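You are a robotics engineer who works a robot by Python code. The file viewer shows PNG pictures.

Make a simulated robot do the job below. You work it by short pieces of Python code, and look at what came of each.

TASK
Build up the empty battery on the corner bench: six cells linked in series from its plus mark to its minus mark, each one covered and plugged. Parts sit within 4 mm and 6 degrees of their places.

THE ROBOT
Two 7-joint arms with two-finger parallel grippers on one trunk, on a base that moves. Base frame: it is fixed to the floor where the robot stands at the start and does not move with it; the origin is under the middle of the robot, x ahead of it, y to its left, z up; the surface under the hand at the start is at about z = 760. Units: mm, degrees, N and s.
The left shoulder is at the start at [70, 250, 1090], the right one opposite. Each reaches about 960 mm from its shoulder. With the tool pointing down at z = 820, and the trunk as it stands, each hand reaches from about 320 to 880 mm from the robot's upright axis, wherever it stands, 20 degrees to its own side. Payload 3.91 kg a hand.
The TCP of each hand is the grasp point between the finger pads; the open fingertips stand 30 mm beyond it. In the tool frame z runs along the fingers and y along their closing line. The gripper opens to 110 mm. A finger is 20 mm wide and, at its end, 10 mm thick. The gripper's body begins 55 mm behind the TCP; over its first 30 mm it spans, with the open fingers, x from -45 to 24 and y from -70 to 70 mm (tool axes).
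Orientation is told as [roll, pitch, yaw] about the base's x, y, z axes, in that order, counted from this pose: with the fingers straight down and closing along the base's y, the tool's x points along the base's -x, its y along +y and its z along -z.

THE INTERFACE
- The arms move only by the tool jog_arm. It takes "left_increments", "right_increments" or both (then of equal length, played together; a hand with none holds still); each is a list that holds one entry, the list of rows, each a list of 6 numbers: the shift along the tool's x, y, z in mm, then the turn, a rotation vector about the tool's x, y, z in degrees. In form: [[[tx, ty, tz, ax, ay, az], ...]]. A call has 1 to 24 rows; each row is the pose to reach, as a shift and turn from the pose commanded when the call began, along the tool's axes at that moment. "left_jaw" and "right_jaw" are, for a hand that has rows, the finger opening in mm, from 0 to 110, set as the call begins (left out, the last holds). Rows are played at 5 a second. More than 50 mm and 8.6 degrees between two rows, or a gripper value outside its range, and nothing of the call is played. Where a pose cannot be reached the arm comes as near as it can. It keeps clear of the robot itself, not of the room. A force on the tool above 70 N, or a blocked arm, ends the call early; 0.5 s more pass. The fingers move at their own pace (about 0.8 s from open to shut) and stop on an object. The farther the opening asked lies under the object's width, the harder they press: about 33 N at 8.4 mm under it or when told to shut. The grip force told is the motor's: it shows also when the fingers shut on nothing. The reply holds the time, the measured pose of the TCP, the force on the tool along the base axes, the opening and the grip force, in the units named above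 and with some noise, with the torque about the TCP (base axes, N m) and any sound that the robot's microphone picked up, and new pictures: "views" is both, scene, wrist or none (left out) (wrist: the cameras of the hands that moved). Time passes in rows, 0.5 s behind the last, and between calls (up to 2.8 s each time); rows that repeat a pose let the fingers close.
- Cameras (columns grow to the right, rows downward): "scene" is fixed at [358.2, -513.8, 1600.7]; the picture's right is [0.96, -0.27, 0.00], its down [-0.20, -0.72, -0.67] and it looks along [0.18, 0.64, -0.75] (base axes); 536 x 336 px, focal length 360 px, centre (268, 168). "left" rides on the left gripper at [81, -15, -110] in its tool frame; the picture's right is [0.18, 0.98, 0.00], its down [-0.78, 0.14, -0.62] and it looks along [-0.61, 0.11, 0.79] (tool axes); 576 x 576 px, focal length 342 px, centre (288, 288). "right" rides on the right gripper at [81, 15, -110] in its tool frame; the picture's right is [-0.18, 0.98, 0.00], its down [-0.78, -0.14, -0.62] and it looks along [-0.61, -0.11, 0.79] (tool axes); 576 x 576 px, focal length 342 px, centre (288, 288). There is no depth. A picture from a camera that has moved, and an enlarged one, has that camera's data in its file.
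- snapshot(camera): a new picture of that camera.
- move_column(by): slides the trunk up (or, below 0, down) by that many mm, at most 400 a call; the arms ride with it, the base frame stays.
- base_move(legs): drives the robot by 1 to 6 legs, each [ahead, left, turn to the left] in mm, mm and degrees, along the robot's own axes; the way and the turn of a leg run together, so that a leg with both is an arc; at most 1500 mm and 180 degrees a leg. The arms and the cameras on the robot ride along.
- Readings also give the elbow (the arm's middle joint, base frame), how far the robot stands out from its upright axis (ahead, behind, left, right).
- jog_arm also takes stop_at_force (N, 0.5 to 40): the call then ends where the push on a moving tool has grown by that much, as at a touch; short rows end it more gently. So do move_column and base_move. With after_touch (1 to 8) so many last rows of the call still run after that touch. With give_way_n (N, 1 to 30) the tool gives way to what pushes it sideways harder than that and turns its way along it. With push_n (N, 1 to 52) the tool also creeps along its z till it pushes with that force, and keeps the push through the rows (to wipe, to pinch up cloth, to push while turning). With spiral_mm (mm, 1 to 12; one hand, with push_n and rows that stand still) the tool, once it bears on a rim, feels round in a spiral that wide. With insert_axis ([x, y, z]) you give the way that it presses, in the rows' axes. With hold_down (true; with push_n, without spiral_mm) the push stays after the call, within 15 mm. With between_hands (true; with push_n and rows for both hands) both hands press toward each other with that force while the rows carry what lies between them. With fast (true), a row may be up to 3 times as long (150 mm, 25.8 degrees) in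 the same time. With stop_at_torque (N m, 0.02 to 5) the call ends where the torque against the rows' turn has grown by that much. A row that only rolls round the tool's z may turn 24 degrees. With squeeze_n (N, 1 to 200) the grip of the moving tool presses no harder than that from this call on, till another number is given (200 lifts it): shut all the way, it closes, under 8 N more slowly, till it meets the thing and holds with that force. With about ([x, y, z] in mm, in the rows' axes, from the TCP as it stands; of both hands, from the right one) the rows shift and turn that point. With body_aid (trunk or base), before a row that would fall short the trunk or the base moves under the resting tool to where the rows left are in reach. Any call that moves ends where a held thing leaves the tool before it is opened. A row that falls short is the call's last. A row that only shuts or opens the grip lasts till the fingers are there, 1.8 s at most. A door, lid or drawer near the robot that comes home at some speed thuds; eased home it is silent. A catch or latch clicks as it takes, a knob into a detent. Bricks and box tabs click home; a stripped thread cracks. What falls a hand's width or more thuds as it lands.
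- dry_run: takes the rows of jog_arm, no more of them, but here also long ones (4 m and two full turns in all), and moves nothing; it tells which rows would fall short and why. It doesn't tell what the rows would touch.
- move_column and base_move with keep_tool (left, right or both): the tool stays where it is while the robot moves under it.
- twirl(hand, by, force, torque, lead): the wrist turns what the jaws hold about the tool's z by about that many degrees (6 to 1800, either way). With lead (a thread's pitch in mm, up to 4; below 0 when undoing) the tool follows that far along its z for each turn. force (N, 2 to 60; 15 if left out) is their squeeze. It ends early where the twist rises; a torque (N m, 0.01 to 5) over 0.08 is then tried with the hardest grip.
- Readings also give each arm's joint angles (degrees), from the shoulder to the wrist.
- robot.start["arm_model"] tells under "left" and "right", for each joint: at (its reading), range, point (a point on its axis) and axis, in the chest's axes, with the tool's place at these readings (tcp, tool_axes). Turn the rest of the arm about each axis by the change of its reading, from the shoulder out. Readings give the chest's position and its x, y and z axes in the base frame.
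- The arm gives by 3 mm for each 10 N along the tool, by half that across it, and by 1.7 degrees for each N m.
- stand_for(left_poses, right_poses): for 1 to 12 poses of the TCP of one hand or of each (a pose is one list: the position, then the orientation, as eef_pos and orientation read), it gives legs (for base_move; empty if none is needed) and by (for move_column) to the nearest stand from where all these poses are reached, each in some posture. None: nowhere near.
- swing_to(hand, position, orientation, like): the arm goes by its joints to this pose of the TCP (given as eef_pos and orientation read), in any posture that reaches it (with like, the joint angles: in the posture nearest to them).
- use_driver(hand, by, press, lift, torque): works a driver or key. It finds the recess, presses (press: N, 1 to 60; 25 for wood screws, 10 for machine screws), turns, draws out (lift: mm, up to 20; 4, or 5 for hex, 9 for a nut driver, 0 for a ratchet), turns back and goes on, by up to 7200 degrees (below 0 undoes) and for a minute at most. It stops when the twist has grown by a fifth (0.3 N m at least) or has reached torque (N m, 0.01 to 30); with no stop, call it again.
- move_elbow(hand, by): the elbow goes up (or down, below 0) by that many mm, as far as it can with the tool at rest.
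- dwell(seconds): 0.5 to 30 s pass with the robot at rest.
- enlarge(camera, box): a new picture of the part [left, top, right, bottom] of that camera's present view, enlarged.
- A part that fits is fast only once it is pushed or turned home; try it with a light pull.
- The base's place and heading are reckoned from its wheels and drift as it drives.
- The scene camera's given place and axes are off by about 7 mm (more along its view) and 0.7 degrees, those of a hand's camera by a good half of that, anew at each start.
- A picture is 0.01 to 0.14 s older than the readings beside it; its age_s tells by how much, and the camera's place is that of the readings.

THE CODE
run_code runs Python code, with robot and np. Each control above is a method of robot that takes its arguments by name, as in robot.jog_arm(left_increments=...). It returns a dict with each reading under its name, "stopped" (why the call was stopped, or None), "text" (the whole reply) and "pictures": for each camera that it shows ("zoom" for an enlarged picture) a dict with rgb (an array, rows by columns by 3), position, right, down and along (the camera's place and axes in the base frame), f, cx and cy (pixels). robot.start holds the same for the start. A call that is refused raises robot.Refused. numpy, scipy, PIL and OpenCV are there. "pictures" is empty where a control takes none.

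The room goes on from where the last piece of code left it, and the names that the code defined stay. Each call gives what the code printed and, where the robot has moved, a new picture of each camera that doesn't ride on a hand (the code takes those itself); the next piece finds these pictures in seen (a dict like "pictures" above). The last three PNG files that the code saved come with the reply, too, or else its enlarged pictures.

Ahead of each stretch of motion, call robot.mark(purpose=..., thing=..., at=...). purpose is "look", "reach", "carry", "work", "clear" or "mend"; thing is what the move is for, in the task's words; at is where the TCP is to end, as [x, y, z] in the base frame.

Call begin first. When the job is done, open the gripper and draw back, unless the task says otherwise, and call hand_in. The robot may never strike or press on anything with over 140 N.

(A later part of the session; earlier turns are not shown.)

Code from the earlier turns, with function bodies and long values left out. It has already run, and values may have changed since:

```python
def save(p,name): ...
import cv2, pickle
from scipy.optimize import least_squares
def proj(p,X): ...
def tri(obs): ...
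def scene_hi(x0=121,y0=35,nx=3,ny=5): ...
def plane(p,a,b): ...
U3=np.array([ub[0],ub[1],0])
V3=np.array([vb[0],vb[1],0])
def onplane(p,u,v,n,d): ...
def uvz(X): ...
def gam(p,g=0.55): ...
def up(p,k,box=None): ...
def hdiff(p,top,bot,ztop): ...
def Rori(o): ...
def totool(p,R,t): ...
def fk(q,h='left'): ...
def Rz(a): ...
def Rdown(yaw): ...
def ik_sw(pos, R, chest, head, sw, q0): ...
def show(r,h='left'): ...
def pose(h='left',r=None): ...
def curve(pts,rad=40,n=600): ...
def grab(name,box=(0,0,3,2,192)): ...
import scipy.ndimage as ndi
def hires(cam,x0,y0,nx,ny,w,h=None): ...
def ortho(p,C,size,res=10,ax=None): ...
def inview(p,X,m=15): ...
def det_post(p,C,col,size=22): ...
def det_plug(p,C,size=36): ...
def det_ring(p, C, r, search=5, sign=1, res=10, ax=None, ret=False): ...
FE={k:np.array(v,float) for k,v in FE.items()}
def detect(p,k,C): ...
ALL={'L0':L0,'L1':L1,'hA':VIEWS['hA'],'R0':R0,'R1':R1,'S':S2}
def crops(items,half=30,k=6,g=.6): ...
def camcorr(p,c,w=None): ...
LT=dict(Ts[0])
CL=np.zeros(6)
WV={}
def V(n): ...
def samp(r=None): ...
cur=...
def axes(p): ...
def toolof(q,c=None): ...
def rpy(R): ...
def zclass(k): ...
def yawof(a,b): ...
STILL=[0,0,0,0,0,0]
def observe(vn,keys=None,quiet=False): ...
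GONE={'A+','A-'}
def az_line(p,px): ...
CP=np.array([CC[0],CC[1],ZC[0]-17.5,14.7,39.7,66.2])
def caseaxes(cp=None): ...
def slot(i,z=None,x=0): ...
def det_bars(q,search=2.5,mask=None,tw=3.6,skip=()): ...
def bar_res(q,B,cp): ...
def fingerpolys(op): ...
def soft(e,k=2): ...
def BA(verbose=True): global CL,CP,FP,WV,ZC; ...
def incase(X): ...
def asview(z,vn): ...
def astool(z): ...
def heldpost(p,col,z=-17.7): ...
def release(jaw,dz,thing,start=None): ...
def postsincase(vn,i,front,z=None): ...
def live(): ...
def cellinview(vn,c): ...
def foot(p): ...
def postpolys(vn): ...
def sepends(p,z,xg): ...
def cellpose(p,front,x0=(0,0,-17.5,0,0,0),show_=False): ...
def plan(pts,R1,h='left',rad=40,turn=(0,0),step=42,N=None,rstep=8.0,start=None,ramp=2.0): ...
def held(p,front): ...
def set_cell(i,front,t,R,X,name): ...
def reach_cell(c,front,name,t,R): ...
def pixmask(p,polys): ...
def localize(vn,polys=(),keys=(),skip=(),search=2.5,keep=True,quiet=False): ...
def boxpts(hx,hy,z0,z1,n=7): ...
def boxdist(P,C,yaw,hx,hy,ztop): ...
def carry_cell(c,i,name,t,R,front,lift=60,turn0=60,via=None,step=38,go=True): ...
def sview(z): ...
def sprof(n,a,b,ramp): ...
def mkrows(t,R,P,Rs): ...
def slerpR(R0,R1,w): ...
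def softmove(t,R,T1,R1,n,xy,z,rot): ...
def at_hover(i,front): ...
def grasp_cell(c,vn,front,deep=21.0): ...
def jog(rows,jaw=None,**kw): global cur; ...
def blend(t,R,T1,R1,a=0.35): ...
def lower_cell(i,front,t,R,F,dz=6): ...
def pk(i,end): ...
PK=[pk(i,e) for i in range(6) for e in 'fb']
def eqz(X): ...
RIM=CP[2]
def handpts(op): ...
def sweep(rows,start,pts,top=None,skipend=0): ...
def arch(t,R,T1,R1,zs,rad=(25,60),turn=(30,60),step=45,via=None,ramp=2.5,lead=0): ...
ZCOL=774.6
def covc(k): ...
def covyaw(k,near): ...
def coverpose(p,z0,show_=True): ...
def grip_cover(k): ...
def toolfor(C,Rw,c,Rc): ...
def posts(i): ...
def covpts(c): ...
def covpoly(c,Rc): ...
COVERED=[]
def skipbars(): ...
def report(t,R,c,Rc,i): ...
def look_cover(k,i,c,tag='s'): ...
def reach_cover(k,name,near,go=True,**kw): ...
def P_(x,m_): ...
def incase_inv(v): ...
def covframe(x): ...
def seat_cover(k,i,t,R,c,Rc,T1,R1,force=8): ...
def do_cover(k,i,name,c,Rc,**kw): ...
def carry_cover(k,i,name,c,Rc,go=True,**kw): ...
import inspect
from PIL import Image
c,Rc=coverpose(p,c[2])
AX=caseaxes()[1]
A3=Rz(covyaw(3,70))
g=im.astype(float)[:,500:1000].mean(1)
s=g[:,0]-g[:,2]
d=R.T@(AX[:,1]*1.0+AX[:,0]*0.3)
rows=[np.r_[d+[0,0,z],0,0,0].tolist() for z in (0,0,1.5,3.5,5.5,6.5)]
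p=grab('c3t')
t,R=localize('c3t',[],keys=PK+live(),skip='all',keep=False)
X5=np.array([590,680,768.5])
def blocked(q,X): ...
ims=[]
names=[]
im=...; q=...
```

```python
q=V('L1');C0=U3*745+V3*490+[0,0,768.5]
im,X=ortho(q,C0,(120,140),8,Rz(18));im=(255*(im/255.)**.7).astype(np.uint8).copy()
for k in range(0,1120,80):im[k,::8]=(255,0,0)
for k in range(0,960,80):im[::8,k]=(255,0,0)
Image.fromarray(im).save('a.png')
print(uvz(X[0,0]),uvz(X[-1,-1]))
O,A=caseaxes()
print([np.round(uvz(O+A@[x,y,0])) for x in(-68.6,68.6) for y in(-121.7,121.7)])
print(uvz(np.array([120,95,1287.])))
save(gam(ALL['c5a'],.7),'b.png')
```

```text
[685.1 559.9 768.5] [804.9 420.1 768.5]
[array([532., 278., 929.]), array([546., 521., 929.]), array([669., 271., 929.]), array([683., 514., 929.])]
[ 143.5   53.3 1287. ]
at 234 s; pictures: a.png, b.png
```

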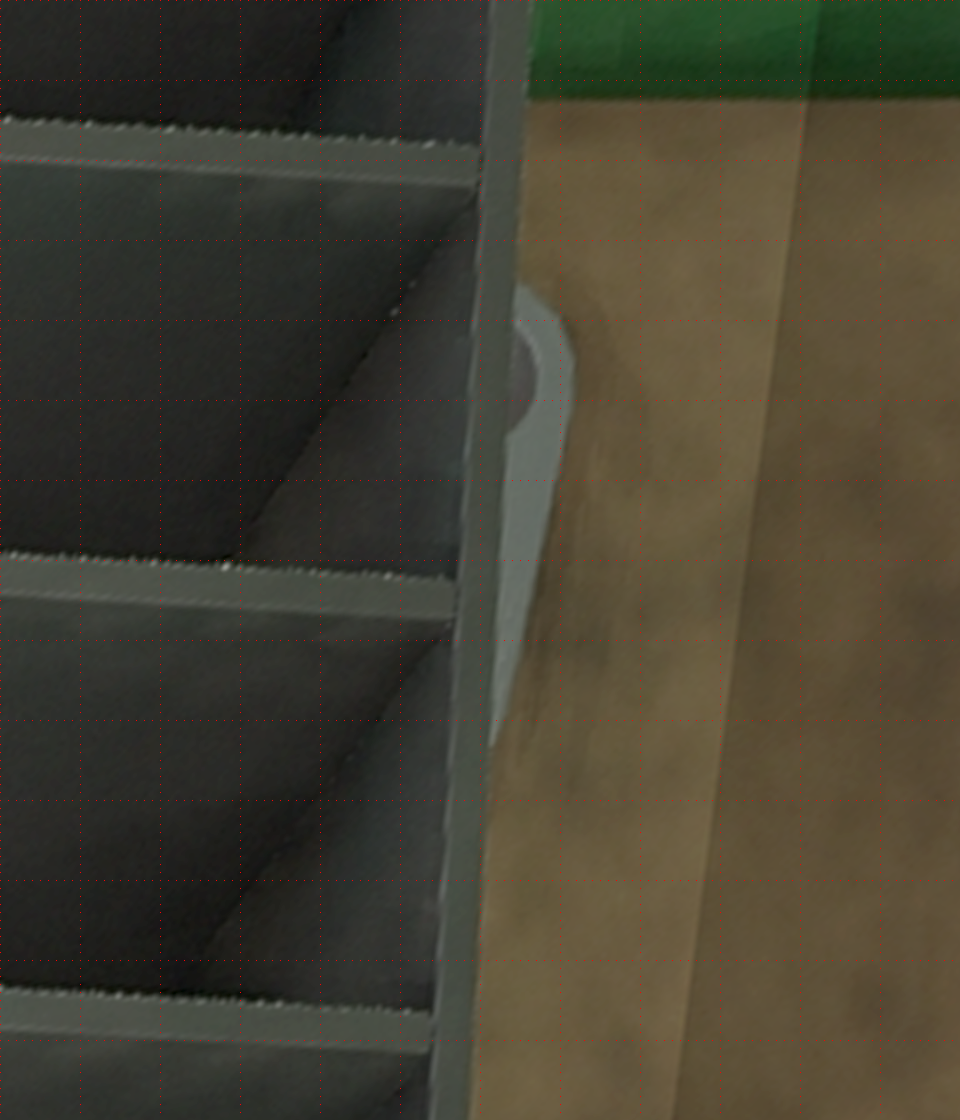

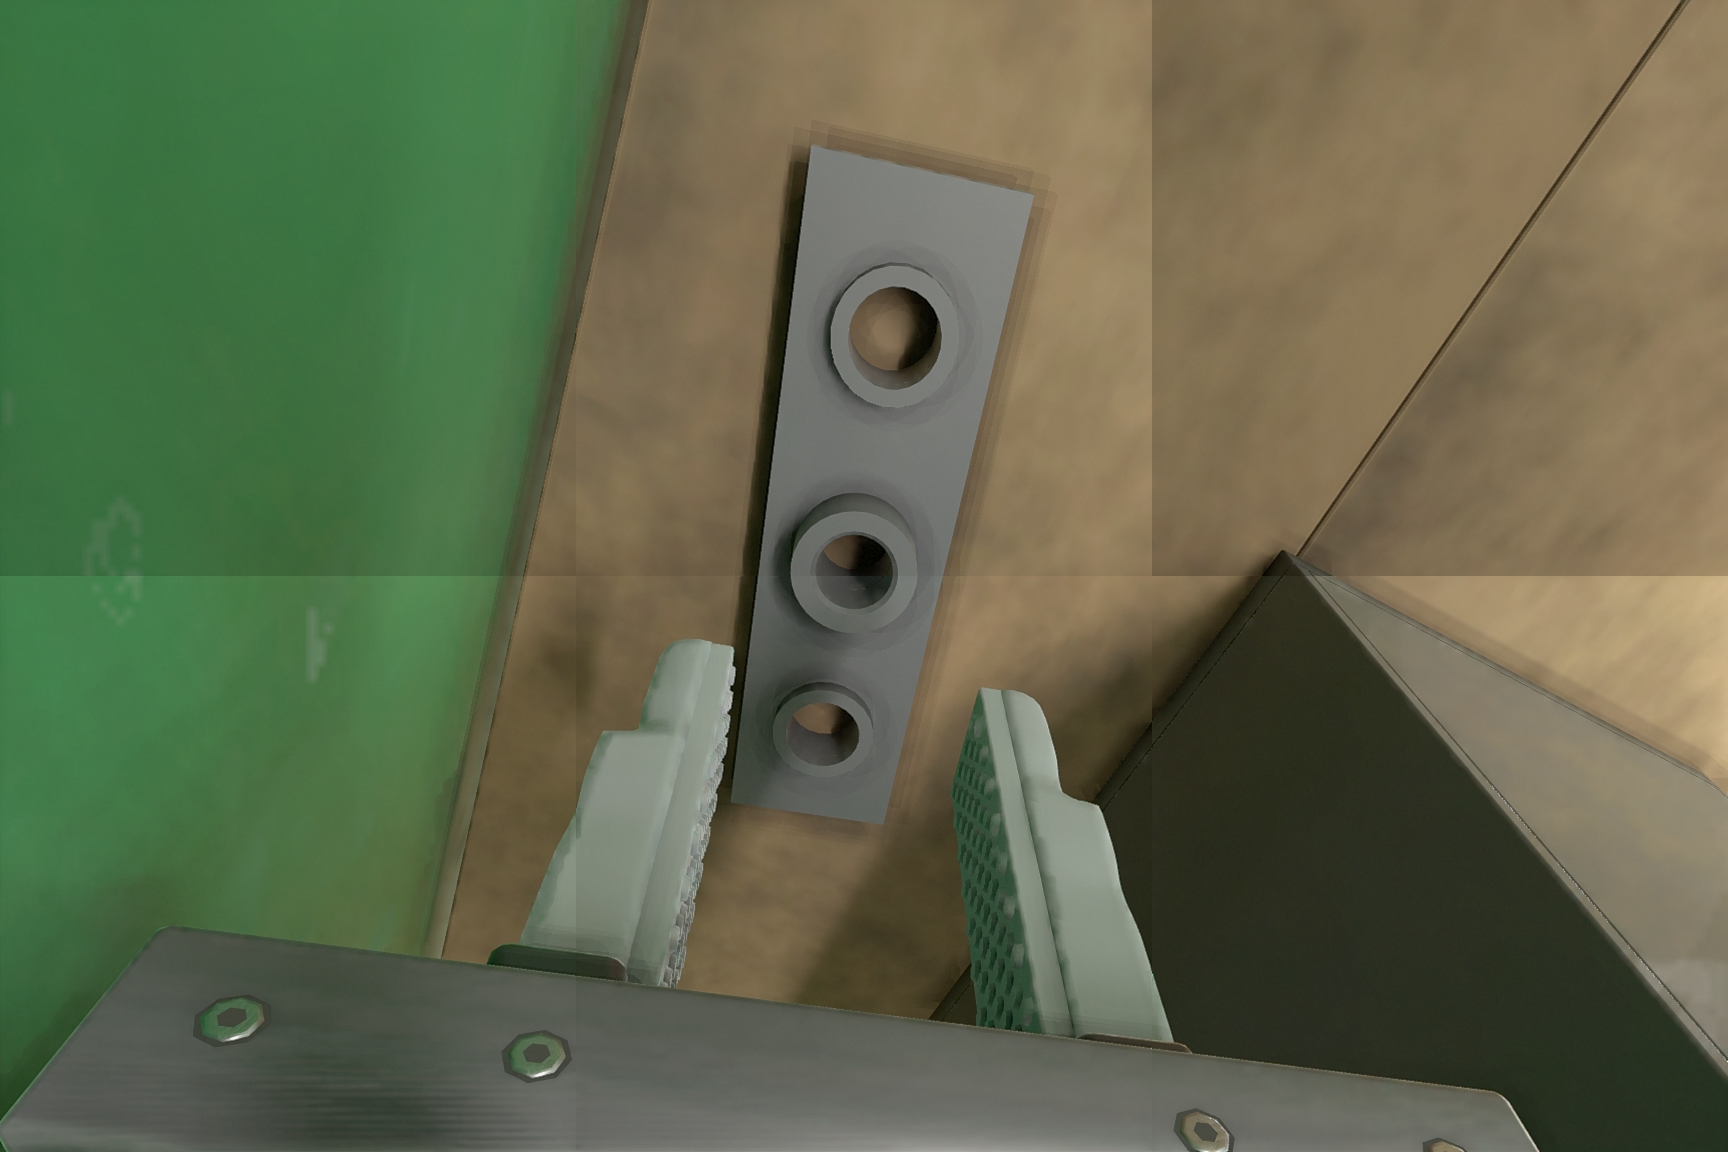

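```python
def UV(u,v,z): return U3*u+V3*v+np.array([0,0,z],float)
FE['link5a']=UV(743.4,513.1,768.5);FE['link5b']=UV(734,474.2,768.5);GONE.update({'link5a','link5b'})
t,R=pose()
def dry(poses,start=None):
    t,R=start or pose()
    rows=mkrows(t,R,[np.array(p[0],float) for p in poses],[Rdown(p[1]) if np.isscalar(p[1]) else p[1] for p in poses])
    r=robot.dry_run(left_increments=[rows]);print(r['text']);return r
G5=UV(754,492,790.5);print(G5)
dry([(t+[0,0,60],15),(np.r_[G5[:2],1030],104.8),(np.r_[G5[:2],900],104.8),(G5,104.8)])
print(robot.stand_for(left_poses=[[*np.r_[G5[:2],1030],0,0,104.8],[*G5,0,0,104.8]])['text'])
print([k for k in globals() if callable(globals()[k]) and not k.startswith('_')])
print(robot.start['arm_model']['left'])
print(cur['text'])
```

```text
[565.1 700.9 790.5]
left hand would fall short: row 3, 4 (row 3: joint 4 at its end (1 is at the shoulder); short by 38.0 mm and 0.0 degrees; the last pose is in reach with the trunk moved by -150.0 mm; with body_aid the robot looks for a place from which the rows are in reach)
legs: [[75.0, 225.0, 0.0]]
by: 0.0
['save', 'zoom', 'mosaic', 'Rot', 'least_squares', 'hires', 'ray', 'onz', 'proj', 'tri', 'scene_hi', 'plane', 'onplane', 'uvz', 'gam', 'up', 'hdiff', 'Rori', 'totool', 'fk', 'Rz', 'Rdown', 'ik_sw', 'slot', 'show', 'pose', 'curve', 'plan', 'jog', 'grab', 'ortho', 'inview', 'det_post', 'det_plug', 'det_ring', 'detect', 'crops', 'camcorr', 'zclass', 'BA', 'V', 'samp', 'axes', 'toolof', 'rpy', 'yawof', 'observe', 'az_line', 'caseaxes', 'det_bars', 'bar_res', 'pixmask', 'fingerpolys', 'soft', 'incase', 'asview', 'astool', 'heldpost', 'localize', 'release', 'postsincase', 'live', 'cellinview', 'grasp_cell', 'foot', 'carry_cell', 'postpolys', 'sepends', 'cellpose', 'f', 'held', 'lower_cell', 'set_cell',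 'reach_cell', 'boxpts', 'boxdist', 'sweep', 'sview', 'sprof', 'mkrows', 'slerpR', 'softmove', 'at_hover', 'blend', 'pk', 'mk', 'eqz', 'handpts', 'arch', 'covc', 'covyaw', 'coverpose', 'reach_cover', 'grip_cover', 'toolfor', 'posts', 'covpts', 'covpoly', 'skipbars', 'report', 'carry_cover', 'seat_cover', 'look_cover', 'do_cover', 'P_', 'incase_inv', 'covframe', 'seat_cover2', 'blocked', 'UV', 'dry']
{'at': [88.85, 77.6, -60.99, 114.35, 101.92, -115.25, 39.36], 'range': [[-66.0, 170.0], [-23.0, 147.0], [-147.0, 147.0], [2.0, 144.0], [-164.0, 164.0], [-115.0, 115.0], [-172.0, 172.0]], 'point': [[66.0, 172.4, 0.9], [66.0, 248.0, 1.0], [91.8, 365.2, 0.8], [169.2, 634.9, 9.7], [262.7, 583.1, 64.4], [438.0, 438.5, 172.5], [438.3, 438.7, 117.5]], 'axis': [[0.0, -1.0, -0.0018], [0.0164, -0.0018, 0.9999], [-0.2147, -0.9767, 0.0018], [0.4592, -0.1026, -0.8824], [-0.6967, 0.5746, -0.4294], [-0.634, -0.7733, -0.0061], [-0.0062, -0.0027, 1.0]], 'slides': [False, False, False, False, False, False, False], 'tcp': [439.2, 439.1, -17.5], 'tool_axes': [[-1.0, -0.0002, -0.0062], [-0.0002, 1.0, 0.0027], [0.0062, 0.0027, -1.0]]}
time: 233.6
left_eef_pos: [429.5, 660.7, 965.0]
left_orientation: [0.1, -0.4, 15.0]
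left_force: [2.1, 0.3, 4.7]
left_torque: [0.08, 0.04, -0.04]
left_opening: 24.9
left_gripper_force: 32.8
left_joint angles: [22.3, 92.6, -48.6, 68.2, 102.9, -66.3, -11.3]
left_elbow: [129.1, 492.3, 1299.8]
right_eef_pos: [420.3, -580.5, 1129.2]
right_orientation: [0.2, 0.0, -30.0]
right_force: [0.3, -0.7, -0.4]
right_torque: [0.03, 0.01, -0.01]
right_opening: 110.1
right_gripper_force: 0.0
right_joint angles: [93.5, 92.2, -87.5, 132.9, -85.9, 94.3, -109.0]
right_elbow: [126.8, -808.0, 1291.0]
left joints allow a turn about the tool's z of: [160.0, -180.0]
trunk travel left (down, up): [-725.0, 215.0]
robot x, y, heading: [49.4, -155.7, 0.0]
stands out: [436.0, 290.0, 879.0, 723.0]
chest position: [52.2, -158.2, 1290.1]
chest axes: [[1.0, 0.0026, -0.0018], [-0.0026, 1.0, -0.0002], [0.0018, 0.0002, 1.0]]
at 234 s; pictures: scene
```

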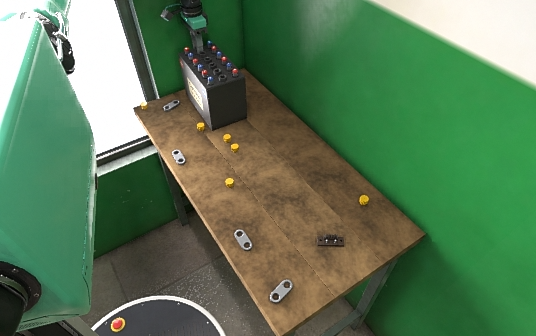

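```python
def linkfit(k,views,z0=768.):
    out={}
    for s in 'ab':
        key='link%d%s'%(k,s);ob=[]
        for vn in views:
            if vn not in WV:continue
            q=V(vn)
            if not inview(q,FE[key],30) or blocked(q,FE[key]):continue
            dist=np.linalg.norm(FE[key]-q['position'])
            if dist>420:continue
            try:o=det_ring(q,np.r_[FE[key][:2],z0],8.65,4,0,ret=True)
            except: o=None
            if o and o[2]>.62 and abs(o[1]-8.65)<.25: ob.append((q,*proj(q,o[0])));print(key,vn,np.round(o[0],2),round(o[1],2),round(o[2],2),round(dist))
        if len(ob)>1: X,e=tri(ob);print('  ->',X,np.round(e,2))
for k in (1,2,3,4):linkfit(k,list(ALL))
q=V('m1');a,b=FE['link1a'],FE['link1b']
im,_=ortho(q,np.r_[(a+b)[:2]/2,768],(90,50),12,Rz(yawof(a,b)));a,b=FE['link2a'],FE['link2b']
im2,_=ortho(q,np.r_[(a+b)[:2]/2,768],(90,50),12,Rz(yawof(a,b)))
Image.fromarray(np.vstack([im,im2])).save('a.png')
t,R=pose()
L={k:(FE['link%da'%k]+FE['link%db'%k])/2 for k in range(1,6)}
H=lambda X,z:np.r_[X[:2],z]
dry([(H(t,1030),30),(H(L[2],1030),105),(H(L[2],790),105)])
dry([(H(t,1030),30),(H(L[2],1030),105),(H(L[3],900),107),(H(L[3],790),107)])
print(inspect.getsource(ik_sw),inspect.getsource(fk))
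```

```text
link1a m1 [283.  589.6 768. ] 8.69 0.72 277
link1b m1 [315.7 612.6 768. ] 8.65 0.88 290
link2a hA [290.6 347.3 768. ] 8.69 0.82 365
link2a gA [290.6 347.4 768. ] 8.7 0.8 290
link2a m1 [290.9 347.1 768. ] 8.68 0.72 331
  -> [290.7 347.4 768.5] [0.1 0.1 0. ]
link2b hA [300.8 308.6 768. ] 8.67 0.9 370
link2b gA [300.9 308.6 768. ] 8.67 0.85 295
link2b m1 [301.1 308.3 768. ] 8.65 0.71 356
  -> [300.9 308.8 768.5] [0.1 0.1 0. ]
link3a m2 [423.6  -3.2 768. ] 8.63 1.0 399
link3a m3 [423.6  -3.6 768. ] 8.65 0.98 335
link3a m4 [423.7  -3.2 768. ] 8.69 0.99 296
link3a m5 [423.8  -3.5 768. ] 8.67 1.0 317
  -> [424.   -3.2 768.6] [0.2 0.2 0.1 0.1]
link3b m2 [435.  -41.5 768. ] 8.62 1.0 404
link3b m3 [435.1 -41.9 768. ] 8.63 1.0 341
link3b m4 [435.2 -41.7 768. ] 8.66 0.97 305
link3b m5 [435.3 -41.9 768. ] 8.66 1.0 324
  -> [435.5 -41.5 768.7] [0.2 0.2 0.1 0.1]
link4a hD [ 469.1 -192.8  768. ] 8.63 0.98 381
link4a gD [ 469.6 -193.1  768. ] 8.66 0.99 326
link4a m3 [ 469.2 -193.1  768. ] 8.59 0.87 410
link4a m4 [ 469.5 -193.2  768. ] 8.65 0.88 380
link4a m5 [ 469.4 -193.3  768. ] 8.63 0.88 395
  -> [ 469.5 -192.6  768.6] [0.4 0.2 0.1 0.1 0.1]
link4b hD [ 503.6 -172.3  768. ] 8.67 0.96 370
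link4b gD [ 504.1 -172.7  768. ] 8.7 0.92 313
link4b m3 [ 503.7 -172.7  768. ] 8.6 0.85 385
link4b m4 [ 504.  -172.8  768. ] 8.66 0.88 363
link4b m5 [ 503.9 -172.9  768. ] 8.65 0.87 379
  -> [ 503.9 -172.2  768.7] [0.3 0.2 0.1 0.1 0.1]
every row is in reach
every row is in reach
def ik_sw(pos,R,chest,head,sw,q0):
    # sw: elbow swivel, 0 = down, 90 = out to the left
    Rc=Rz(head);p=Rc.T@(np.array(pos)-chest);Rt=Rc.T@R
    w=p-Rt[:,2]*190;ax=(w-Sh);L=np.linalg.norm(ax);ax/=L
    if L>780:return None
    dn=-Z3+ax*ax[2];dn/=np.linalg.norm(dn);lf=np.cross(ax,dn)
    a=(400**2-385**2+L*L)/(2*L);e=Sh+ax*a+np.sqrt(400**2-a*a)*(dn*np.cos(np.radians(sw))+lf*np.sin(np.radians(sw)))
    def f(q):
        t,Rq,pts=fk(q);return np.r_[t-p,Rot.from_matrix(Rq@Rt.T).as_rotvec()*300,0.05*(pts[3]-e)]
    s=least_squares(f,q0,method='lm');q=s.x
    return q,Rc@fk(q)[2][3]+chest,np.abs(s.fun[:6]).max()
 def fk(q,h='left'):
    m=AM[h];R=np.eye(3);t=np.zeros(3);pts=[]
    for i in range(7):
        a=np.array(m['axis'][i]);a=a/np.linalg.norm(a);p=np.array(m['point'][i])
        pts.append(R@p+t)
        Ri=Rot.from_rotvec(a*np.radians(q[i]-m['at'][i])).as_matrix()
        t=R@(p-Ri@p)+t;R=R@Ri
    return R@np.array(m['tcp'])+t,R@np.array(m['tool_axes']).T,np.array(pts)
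at 234 s; pictures: scene, a.png
```

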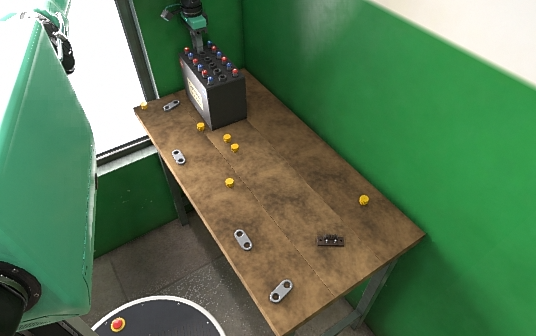

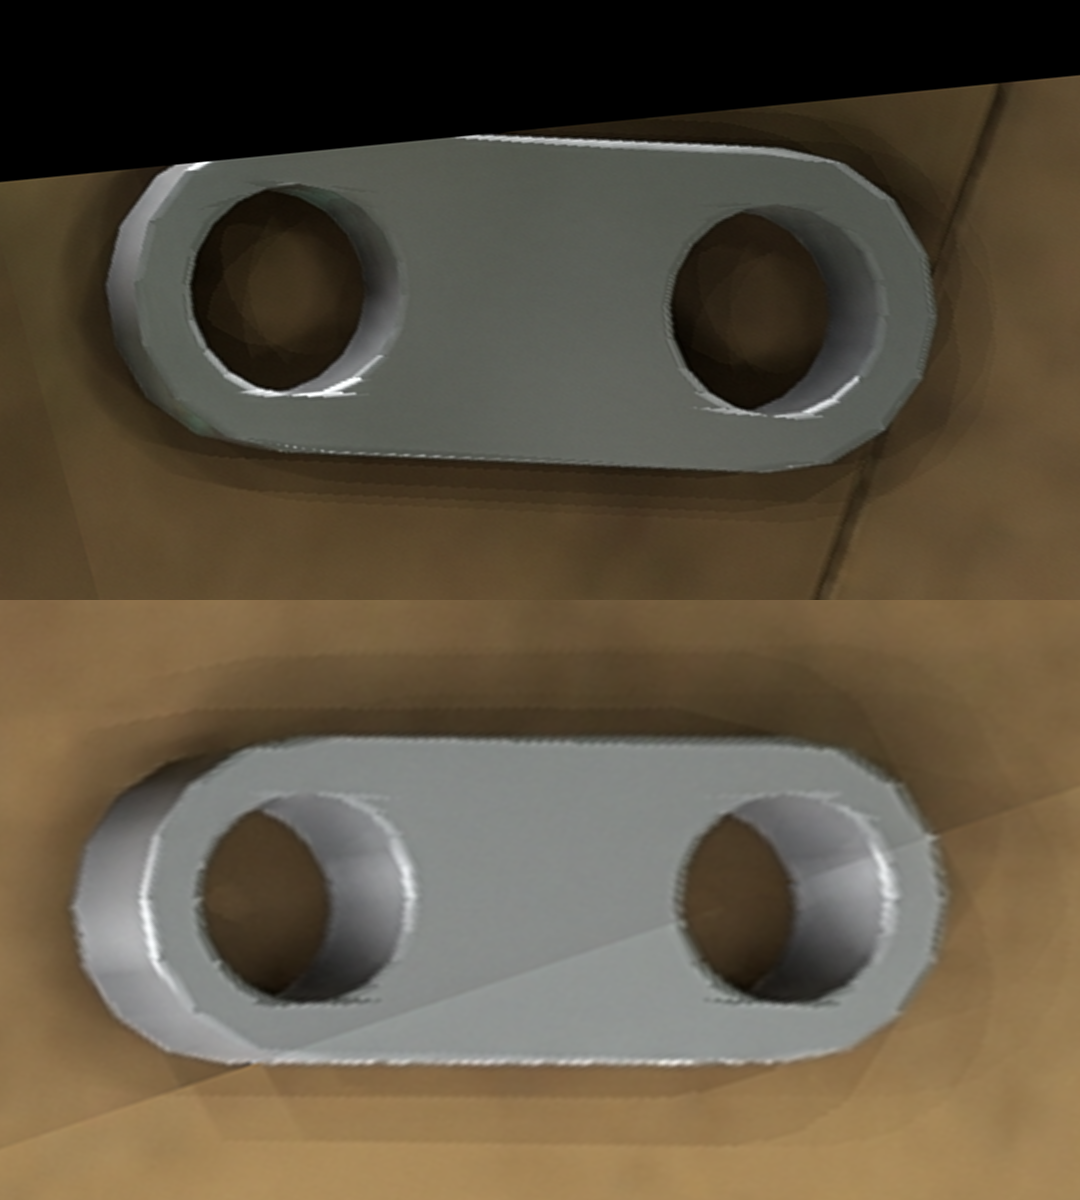

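```python
ZL=768.6
FE['link1a']=np.array([283.1,589.9,ZL]);FE['link1b']=np.array([315.7,612.9,ZL])
FE['link3a']=np.array([423.9,-3.2,ZL]);FE['link3b']=np.array([435.4,-41.5,ZL]);FE['link4a']=np.array([469.4,-192.6,ZL]);FE['link4b']=np.array([503.8,-172.2,ZL])
def linkc(k): return (FE['link%da'%k]+FE['link%db'%k])/2
def linkyaw(k,near):
    y=yawof(FE['link%da'%k],FE['link%db'%k]);return min((y-180,y,y+180),key=lambda a:abs(a-near))
def linkpose(p,z0,x0=0,y0=0,se=4.5,zs=1.5):
    q=astool(p);ob=[];M=np.array([[20.,0,0],[-20.,0,0]])
    for m_ in M:
        o=det_ring(q,m_+[x0,y0,z0],8.65,se,0,ret=True)
        if o is not None and o[2]>.4: ob.append((m_,proj(q,o[0]),o[1]/8.65,o[0],o[2]))
    print([(np.round(o[3],2).tolist(),round(float(o[2]),3),round(float(o[4]),2)) for o in ob])
    W=lambda x,m_:x[:3]+Rz(x[3])@m_
    f=lambda x:np.r_[np.concatenate([(proj(q,W(x,o[0]))-o[1])/.7 for o in ob]),(x[2]-z0)/zs,x[3]/5,(x[1]-y0)/5,(x[0]-x0)/5]
    s=least_squares(f,[x0,y0,z0,0]);x=s.x
    print('link in tool',np.round(x,2).tolist(),'res',np.round(s.fun[:-4],1))
    return x[:3],Rz(x[3])
def linkpts(c): return np.array([(x,y,z) for x in(-33.5,-20,0,20,33.5) for y in(-13.5,13.5) for z in(0,9.6)])+c
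def linkpoly(c,Rc): return cv2.convexHull(np.float32(proj(camcorr(LT,CL),linkpts(np.zeros(3))@Rc.T+c)))[:,0]
def reach_link(k,name,near,go=True,**kw):
    t,R=pose();C=linkc(k);T1=np.r_[C[:2],ZL+23.0];R1=Rdown(linkyaw(k,near))
    rows=arch(t,R,T1,R1,kw.pop('zs',RIM+26+30+22),**kw)
    rows=rows[:-1]+[(np.array(rows[-1])*.75+np.array(rows[-2])*.25).tolist(),rows[-1]]
    sw=sweep(rows,(t,R),handpts(40));print(len(rows),sw)
    if not go:return rows
    assert min(sw.values())>4 and len(rows)<25
    robot.mark(purpose='reach',thing=name,at=T1.round().tolist())
    r=jog(rows,jaw=40);assert not r['stopped']
    vn='l%dp'%k;p=grab(vn);ALL[vn]=p;save(gam(p,.8),'b.png')
    return linkpose(p,22.5)
release(29.5,34,'sixth cover')
p=grab('c3r');ALL['c3r']=p;save(gam(p,.7),'a.png');localize('c3r',[],keys=PK,skip='all',keep=False)
c,Rc=reach_link(1,'first link',35,rad=(20,50),turn=(60,60))
```

```text
t=235.7 [429.3, 662.9, 996.9] [-0.1, -0.3, 15.0] F [-0.1, -0.5, 0.4] T [-0.01, -0.02, -0.01] open 29.0 0.0 q6,7 [-68.8, -10.9] elbow v431 z1315 vs cmd [-0.4, 2.6, 0.6, -0.1, -0.1, -0.0]
c3r {'p2b+': 0.05, 'p3f+': 0.01, 'p3b-': 0.03, 'p4f-': 0.05, 'p5f+': 0.07, 'p5b-': 0.04} vs reading [ 0.3 -1.6  0.1] case [-0.33, 100.37, 67.58] rpy [-0.11, -0.27, 14.97]
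12 {'case': 22.9, 'posts': 11.1, 'wallF': 6.7, 'wallB': 164.8}
t=238.4 [299.8, 599.8, 791.1] [0.2, 0.2, 35.5] F [0.0, -0.2, -0.5] T [0.02, -0.01, 0.0] open 40.0 0.0 q6,7 [-32.6, 9.7] elbow v430 z1290 vs cmd [0.5, 0.7, -0.1, -0.0, 0.2, 0.3]
[([19.67, 1.42, 22.5], 0.997, 0.83), ([-20.15, 1.2, 22.5], 0.995, 0.58)]
link in tool [-0.56, 1.36, 23.02, 0.32] res [ 0.  -0.1 -0.   0.1]
at 238 s; pictures: scene, a.png, b.png
```

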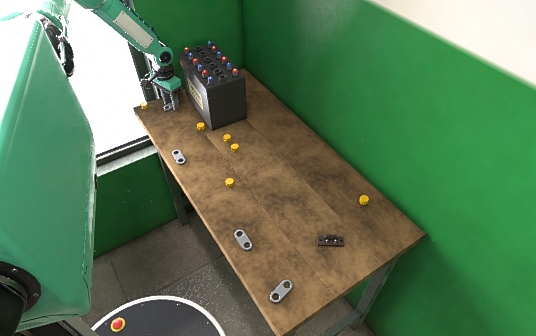

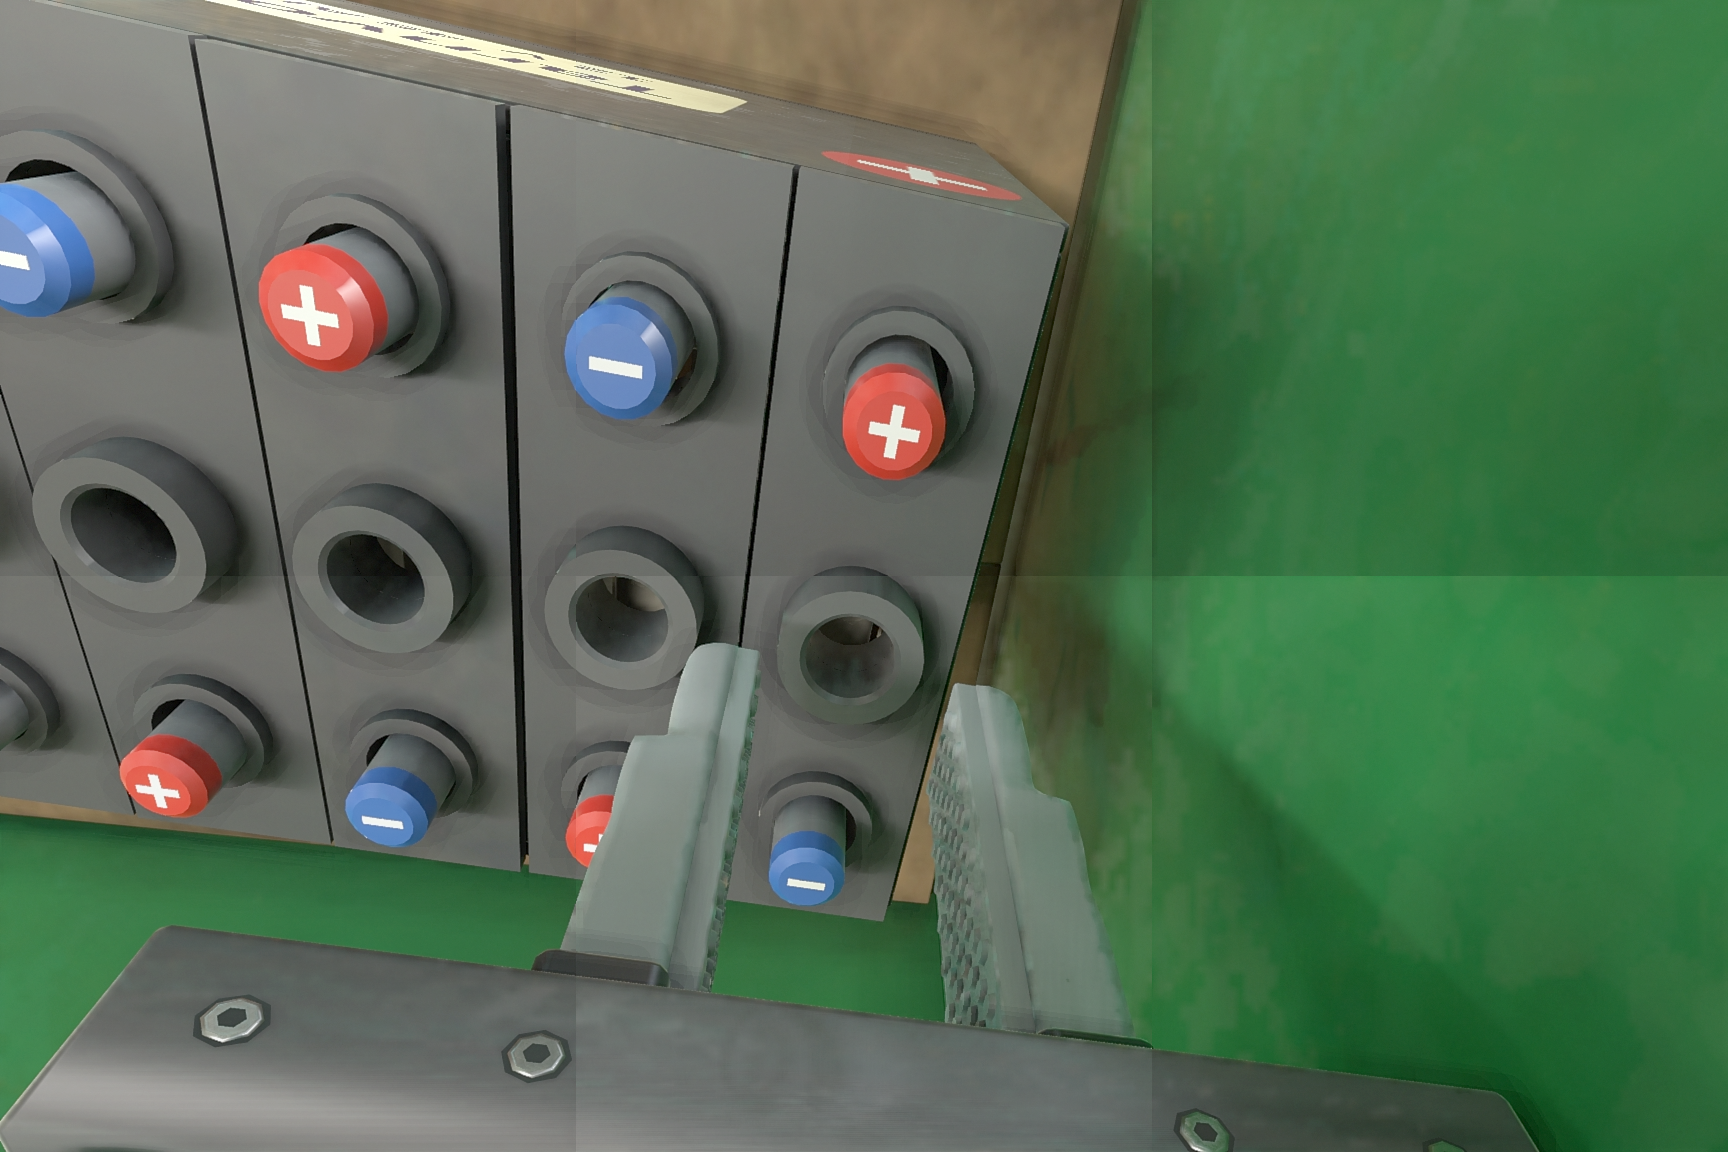

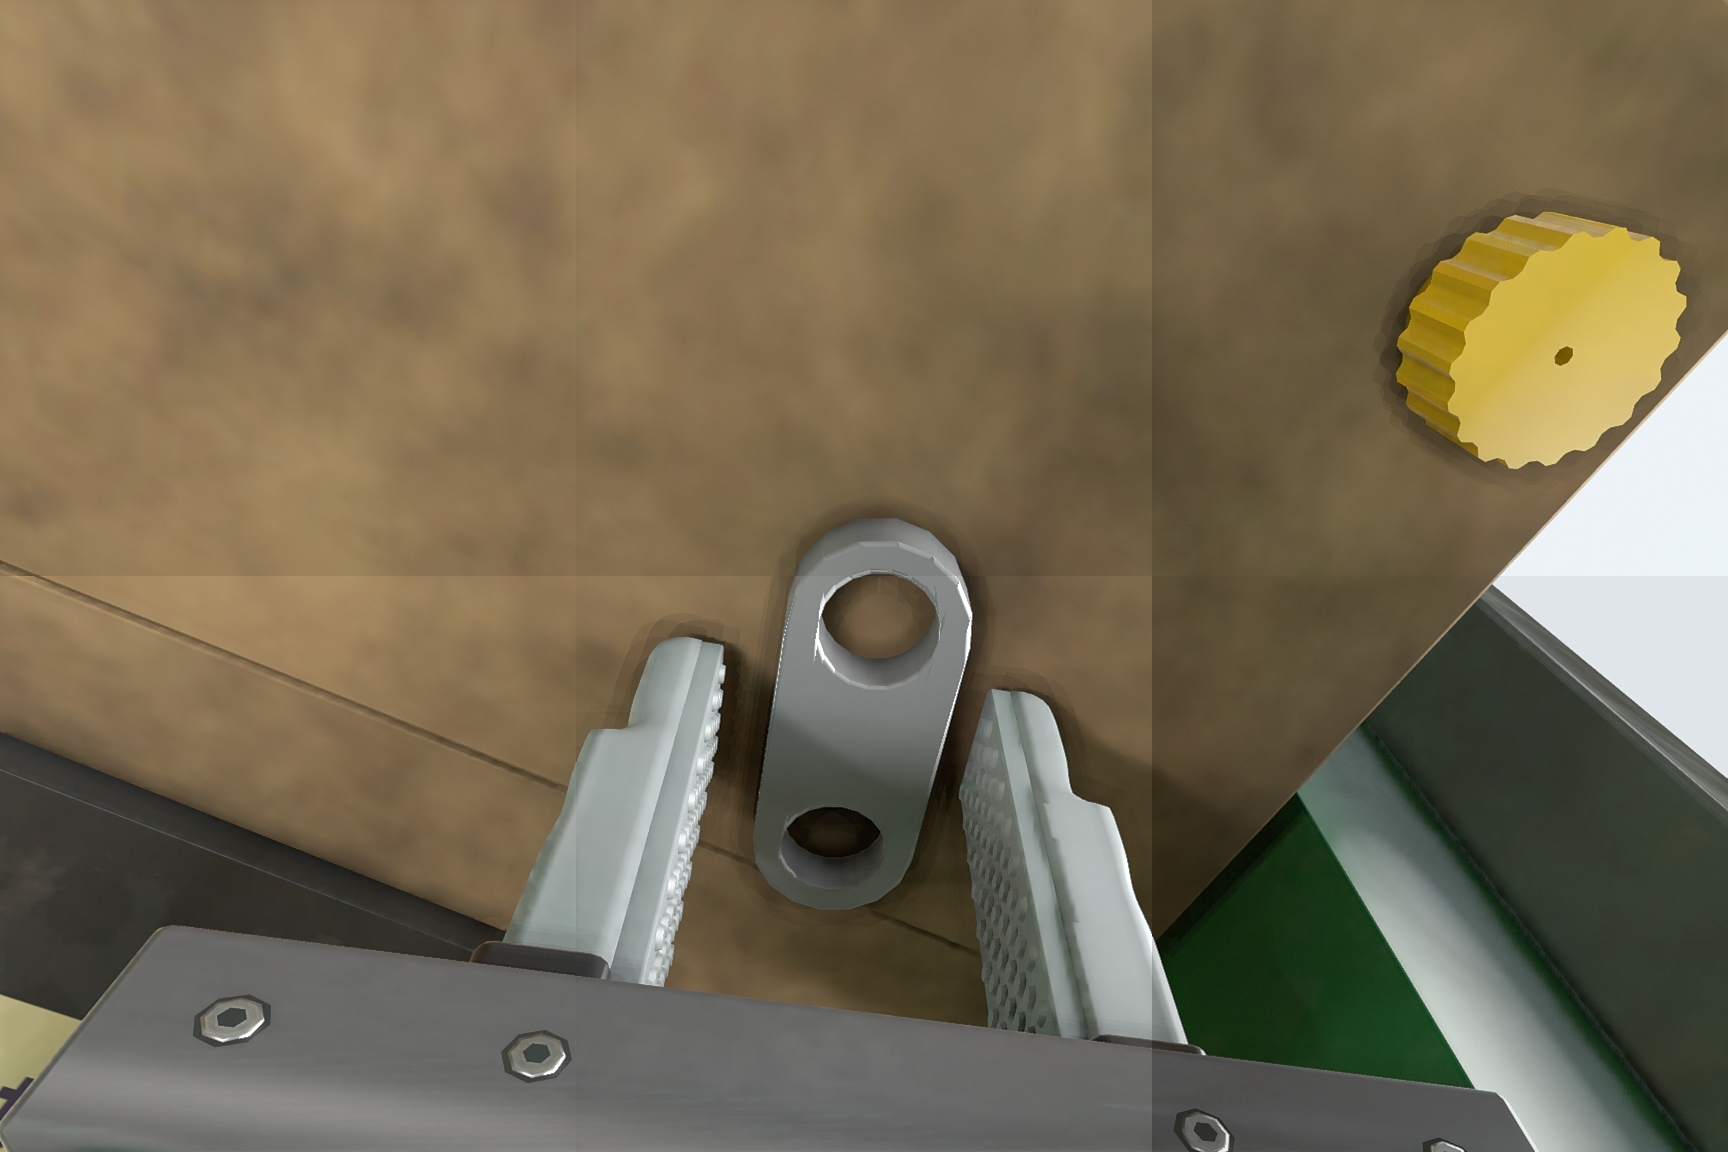

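```python
t,R=localize('l1p',[],keys=['link1a','link1b'],skip='all',keep=False)
X=det_plug(V('l1p'),np.r_[FE['plugF'][:2],783.5],40);print('plugF',X);FE['plugF']=X
def grip_link(k,c,zt=21.5):
    if c[2]-zt>1.0 or abs(c[0])>3: 
        jog([[c[0],c[1],c[2]-zt,0,0,0]]*2);c=np.array([0,0,zt])
    r=jog([STILL]*3,jaw=0);GONE.update({'link%da'%k,'link%db'%k});assert 23<r['left_opening']<29
    vn='l%dg'%k;p=grab(vn);ALL[vn]=p;save(gam(p,.8),'a.png')
    return linkpose(p,c[2],c[0])
def pair(i,side): return FE[pk(i,side)],FE[pk(i+1,side)]
LH=RIM+26.2+9.6+12
def carry_link(k,i,side,name,c,Rc,yaw0=104.8,go=True,rows=None,**kw):
    t,R=pose();a,b=pair(i,side);C=(a+b)/2;C[2]=LH;yw=yawof(a,b);yw=min((yw-180,yw),key=lambda y:abs(y-yaw0))
    T1,R1=toolfor(C,Rdown(yw),c,Rc)
    if rows is None:
        rows=arch(t,R,T1,R1,T1[2]+kw.pop('over',12),**{**dict(rad=(50,14),turn=(50,40),ramp=3),**kw})
        if len(rows)<24:rows.append(rows[-1])
    sw=sweep(rows,(t,R),np.vstack([handpts(27),linkpts(c)]));print(len(rows),sw)
    if not go:return rows
    assert min(sw.values())>4
    robot.mark(purpose='carry',thing=name+' onto two posts',at=(T1-[0,0,29]).round().tolist())
    r=jog(rows);assert not r['stopped']
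    return look_link(k,i,side,c,Rc,'h')+(T1,R1)
def look_link(k,i,side,c,Rc,tag,refit=True):
    vn='l%d%s'%(k,tag);p=grab(vn);ALL[vn]=p;save(gam(p,.7),'a.png')
    if refit:c,Rc=linkpose(p,c[2],c[0],c[1],se=2.5,zs=.5)
    t,R=localize(vn,[linkpoly(c,Rc)] if tag=='h' else [],keys=PK+BK,skip='all',keep=False)
    Hs=sorted([incase(t+R@(c+Rc@[x,0,0])) for x in(20,-20)],key=lambda X:X[1])
    print('holes vs posts',[np.round(h-incase(P),2).tolist() for h,P in zip(Hs,pair(i,side))],'top over rim',round((Hs[0][2]+Hs[1][2])/2,2))
    return t,R,c,Rc
_detect0=detect
def detect(p,k,C):
    if k.startswith('boss'):
        try:o=det_ring(p,C,13,3.5,0,ret=True)
        except Exception:return None
        return o[0] if o is not None and o[2]>.7 and abs(o[1]-13)<.2 else None
    return _detect0(p,k,C)
BK=[]
for i in range(6):
    ob=[]
    for vn in [v for v in ALL if v[0]=='c' and v[-1] in 'hmstr' and v in WV]:
        q=V(vn)
        if not inview(q,slot(i,RIM+16),70):continue
        X=detect(q,'boss',slot(i,RIM+16))
        if X is not None and np.linalg.norm((X-slot(i))[:2])<1.6: ob.append((vn,np.round(incase(X)-incase(slot(i,RIM)),2)[:2].tolist()))
    print(i,ob)
c,Rc=grip_link(1,c)
carry_link(1,3,'f','first link',c,Rc,go=False);
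```

```text
l1p {'link1a': 0.09, 'link1b': 0.1} vs reading [-0.  -0.   0.7] case [-141.58, 74.06, -137.69] rpy [0.21, 0.21, 35.49]
plugF [202.8 613.3 783.5]
0 [('c2h', [-0.31, -0.71]), ('c2s', [-0.25, -0.69]), ('c6h', [-0.16, -0.92]), ('c6s', [-0.19, -0.96]), ('c6t', [-0.17, -0.95]), ('c4h', [-0.26, -0.91])]
1 [('c6h', [0.02, -0.24]), ('c6s', [0.01, -0.25]), ('c6t', [0.01, -0.25]), ('c4h', [-0.34, -0.62]), ('c4m', [-0.3, -0.66]), ('c4s', [-0.27, -0.67]), ('c5h', [-0.32, -0.72])]
2 [('c4h', [0.13, -0.27]), ('c4m', [0.16, -0.3]), ('c4s', [0.19, -0.27]), ('c5h', [0.19, -0.85]), ('c5m', [0.21, -0.84]), ('c5s', [0.17, -0.85]), ('c3h', [0.11, -0.85]), ('c3r', [0.18, -0.88])]
3 [('c5h', [0.62, -0.5]), ('c5m', [0.62, -0.49]), ('c5s', [0.61, -0.53]), ('c3h', [0.47, -0.8]), ('c3m', [0.5, -0.8]), ('c3s', [0.5, -0.82]), ('c3t', [0.51, -0.8]), ('c3r', [0.48, -0.78])]
4 [('c3h', [0.31, 0.68]), ('c3m', [0.28, 0.73]), ('c3s', [0.29, 0.64]), ('c3t', [0.3, 0.59]), ('c3r', [0.26, 0.49])]
5 [('c3t', [0.24, 0.69]), ('c3r', [0.18, 0.72])]
t=239.0 [298.6, 601.2, 790.1] [0.2, 0.1, 35.5] F [0.2, 1.6, 0.0] T [0.0, -0.01, 0.02] open 40.0 0.1 q6,7 [-32.6, 9.4] elbow v428 z1290 vs cmd [-0.4, 0.7, 0.4, 0.0, 0.1, 0.3]
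t=240.0 [298.2, 600.9, 790.0] [0.2, 0.1, 35.5] F [-0.3, -0.1, 0.3] T [0.02, -0.04, -0.01] open 26.4 33.2 q6,7 [-32.5, 9.4] elbow v428 z1290 vs cmd [-0.8, 0.4, 0.3, 0.0, 0.1, 0.3]
  > left_mean force: [0.0, 0.11, 0.36]
  > right_mean force: [-0.04, 0.04, 0.19]
[([20.15, 0.08, 21.5], 0.996, 0.85), ([-19.79, 0.08, 21.5], 0.999, 0.72)]
link in tool [0.08, 0.1, 21.66, 0.0] res [ 0. -0. -0.  0.]
15 {'case': 23.8, 'posts': 11.9, 'wallF': 21.3, 'wallB': 209.8}
at 240 s; pictures: scene, a.png
```

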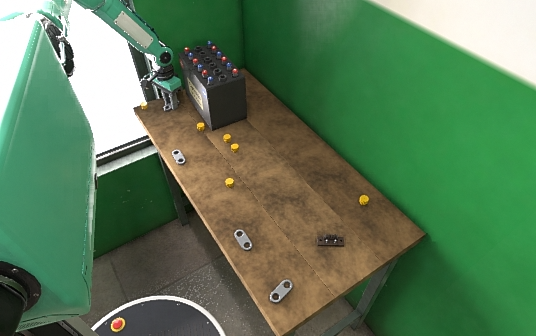

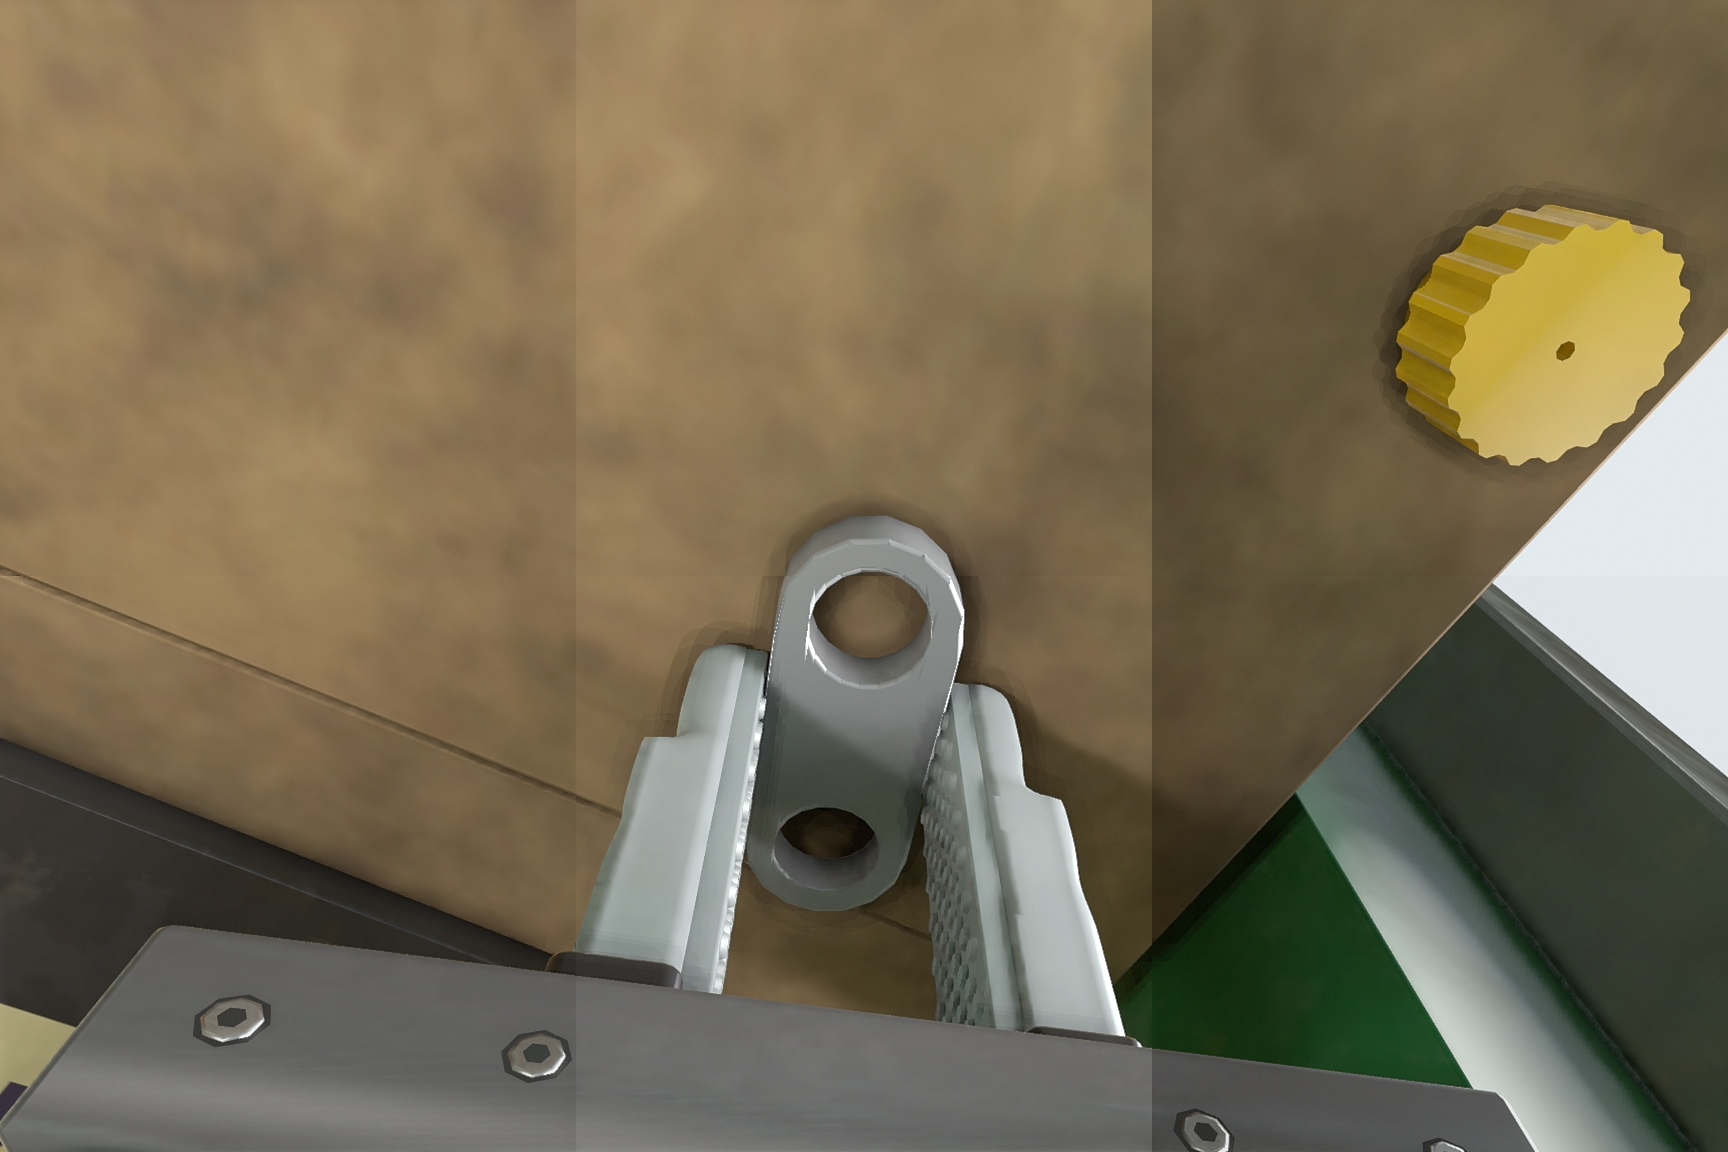

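```python
for i,d in enumerate([(-.26,-.91),(-.3,-.7),(.16,-.86),(.49,-.79),(.26,.49),(.18,.72)]):
    FE['boss%d'%i]=slot(i,RIM+16)+AX@[d[0],d[1],0];GONE.add('boss%d'%i)
BK=['boss%d'%i for i in range(6)]
t,R,c,Rc,T1,R1=carry_link(1,3,'f','first link',c,Rc)
```

```text
15 {'case': 23.8, 'posts': 11.9, 'wallF': 21.3, 'wallB': 209.8}
t=243.2 [405.4, 592.3, 999.1] [-0.1, -0.1, 106.0] F [-0.3, -0.6, -1.9] T [-0.06, 0.01, -0.03] open 26.4 33.2 q6,7 [-52.1, 86.3] elbow v413 z1409 vs cmd [0.9, 1.2, 0.4, 0.2, 0.0, 0.0]
[([20.02, 0.1, 21.66], 0.999, 0.95), ([-19.88, 0.12, 21.66], 0.999, 1.0)]
link in tool [-0.02, 0.12, 21.79, -0.04] res [ 0.  -0.2 -0.   0.3]
l1h {'p2f-': 0.06, 'p2b+': 0.02, 'p3b-': 0.02, 'p4b+': 0.03, 'p5f+': 0.13, 'p5b-': 0.06, 'boss2': 0.07, 'boss3': 0.02, 'boss4': 0.01} vs reading [-1.   0.3  0.6] case [-42.33, 40.36, 70.26] rpy [-0.13, -0.08, 105.99]
holes vs posts [[0.4, 1.13, 22.23], [0.57, 0.33, 22.27]] top over rim 48.47
at 243 s; pictures: scene, a.png
```

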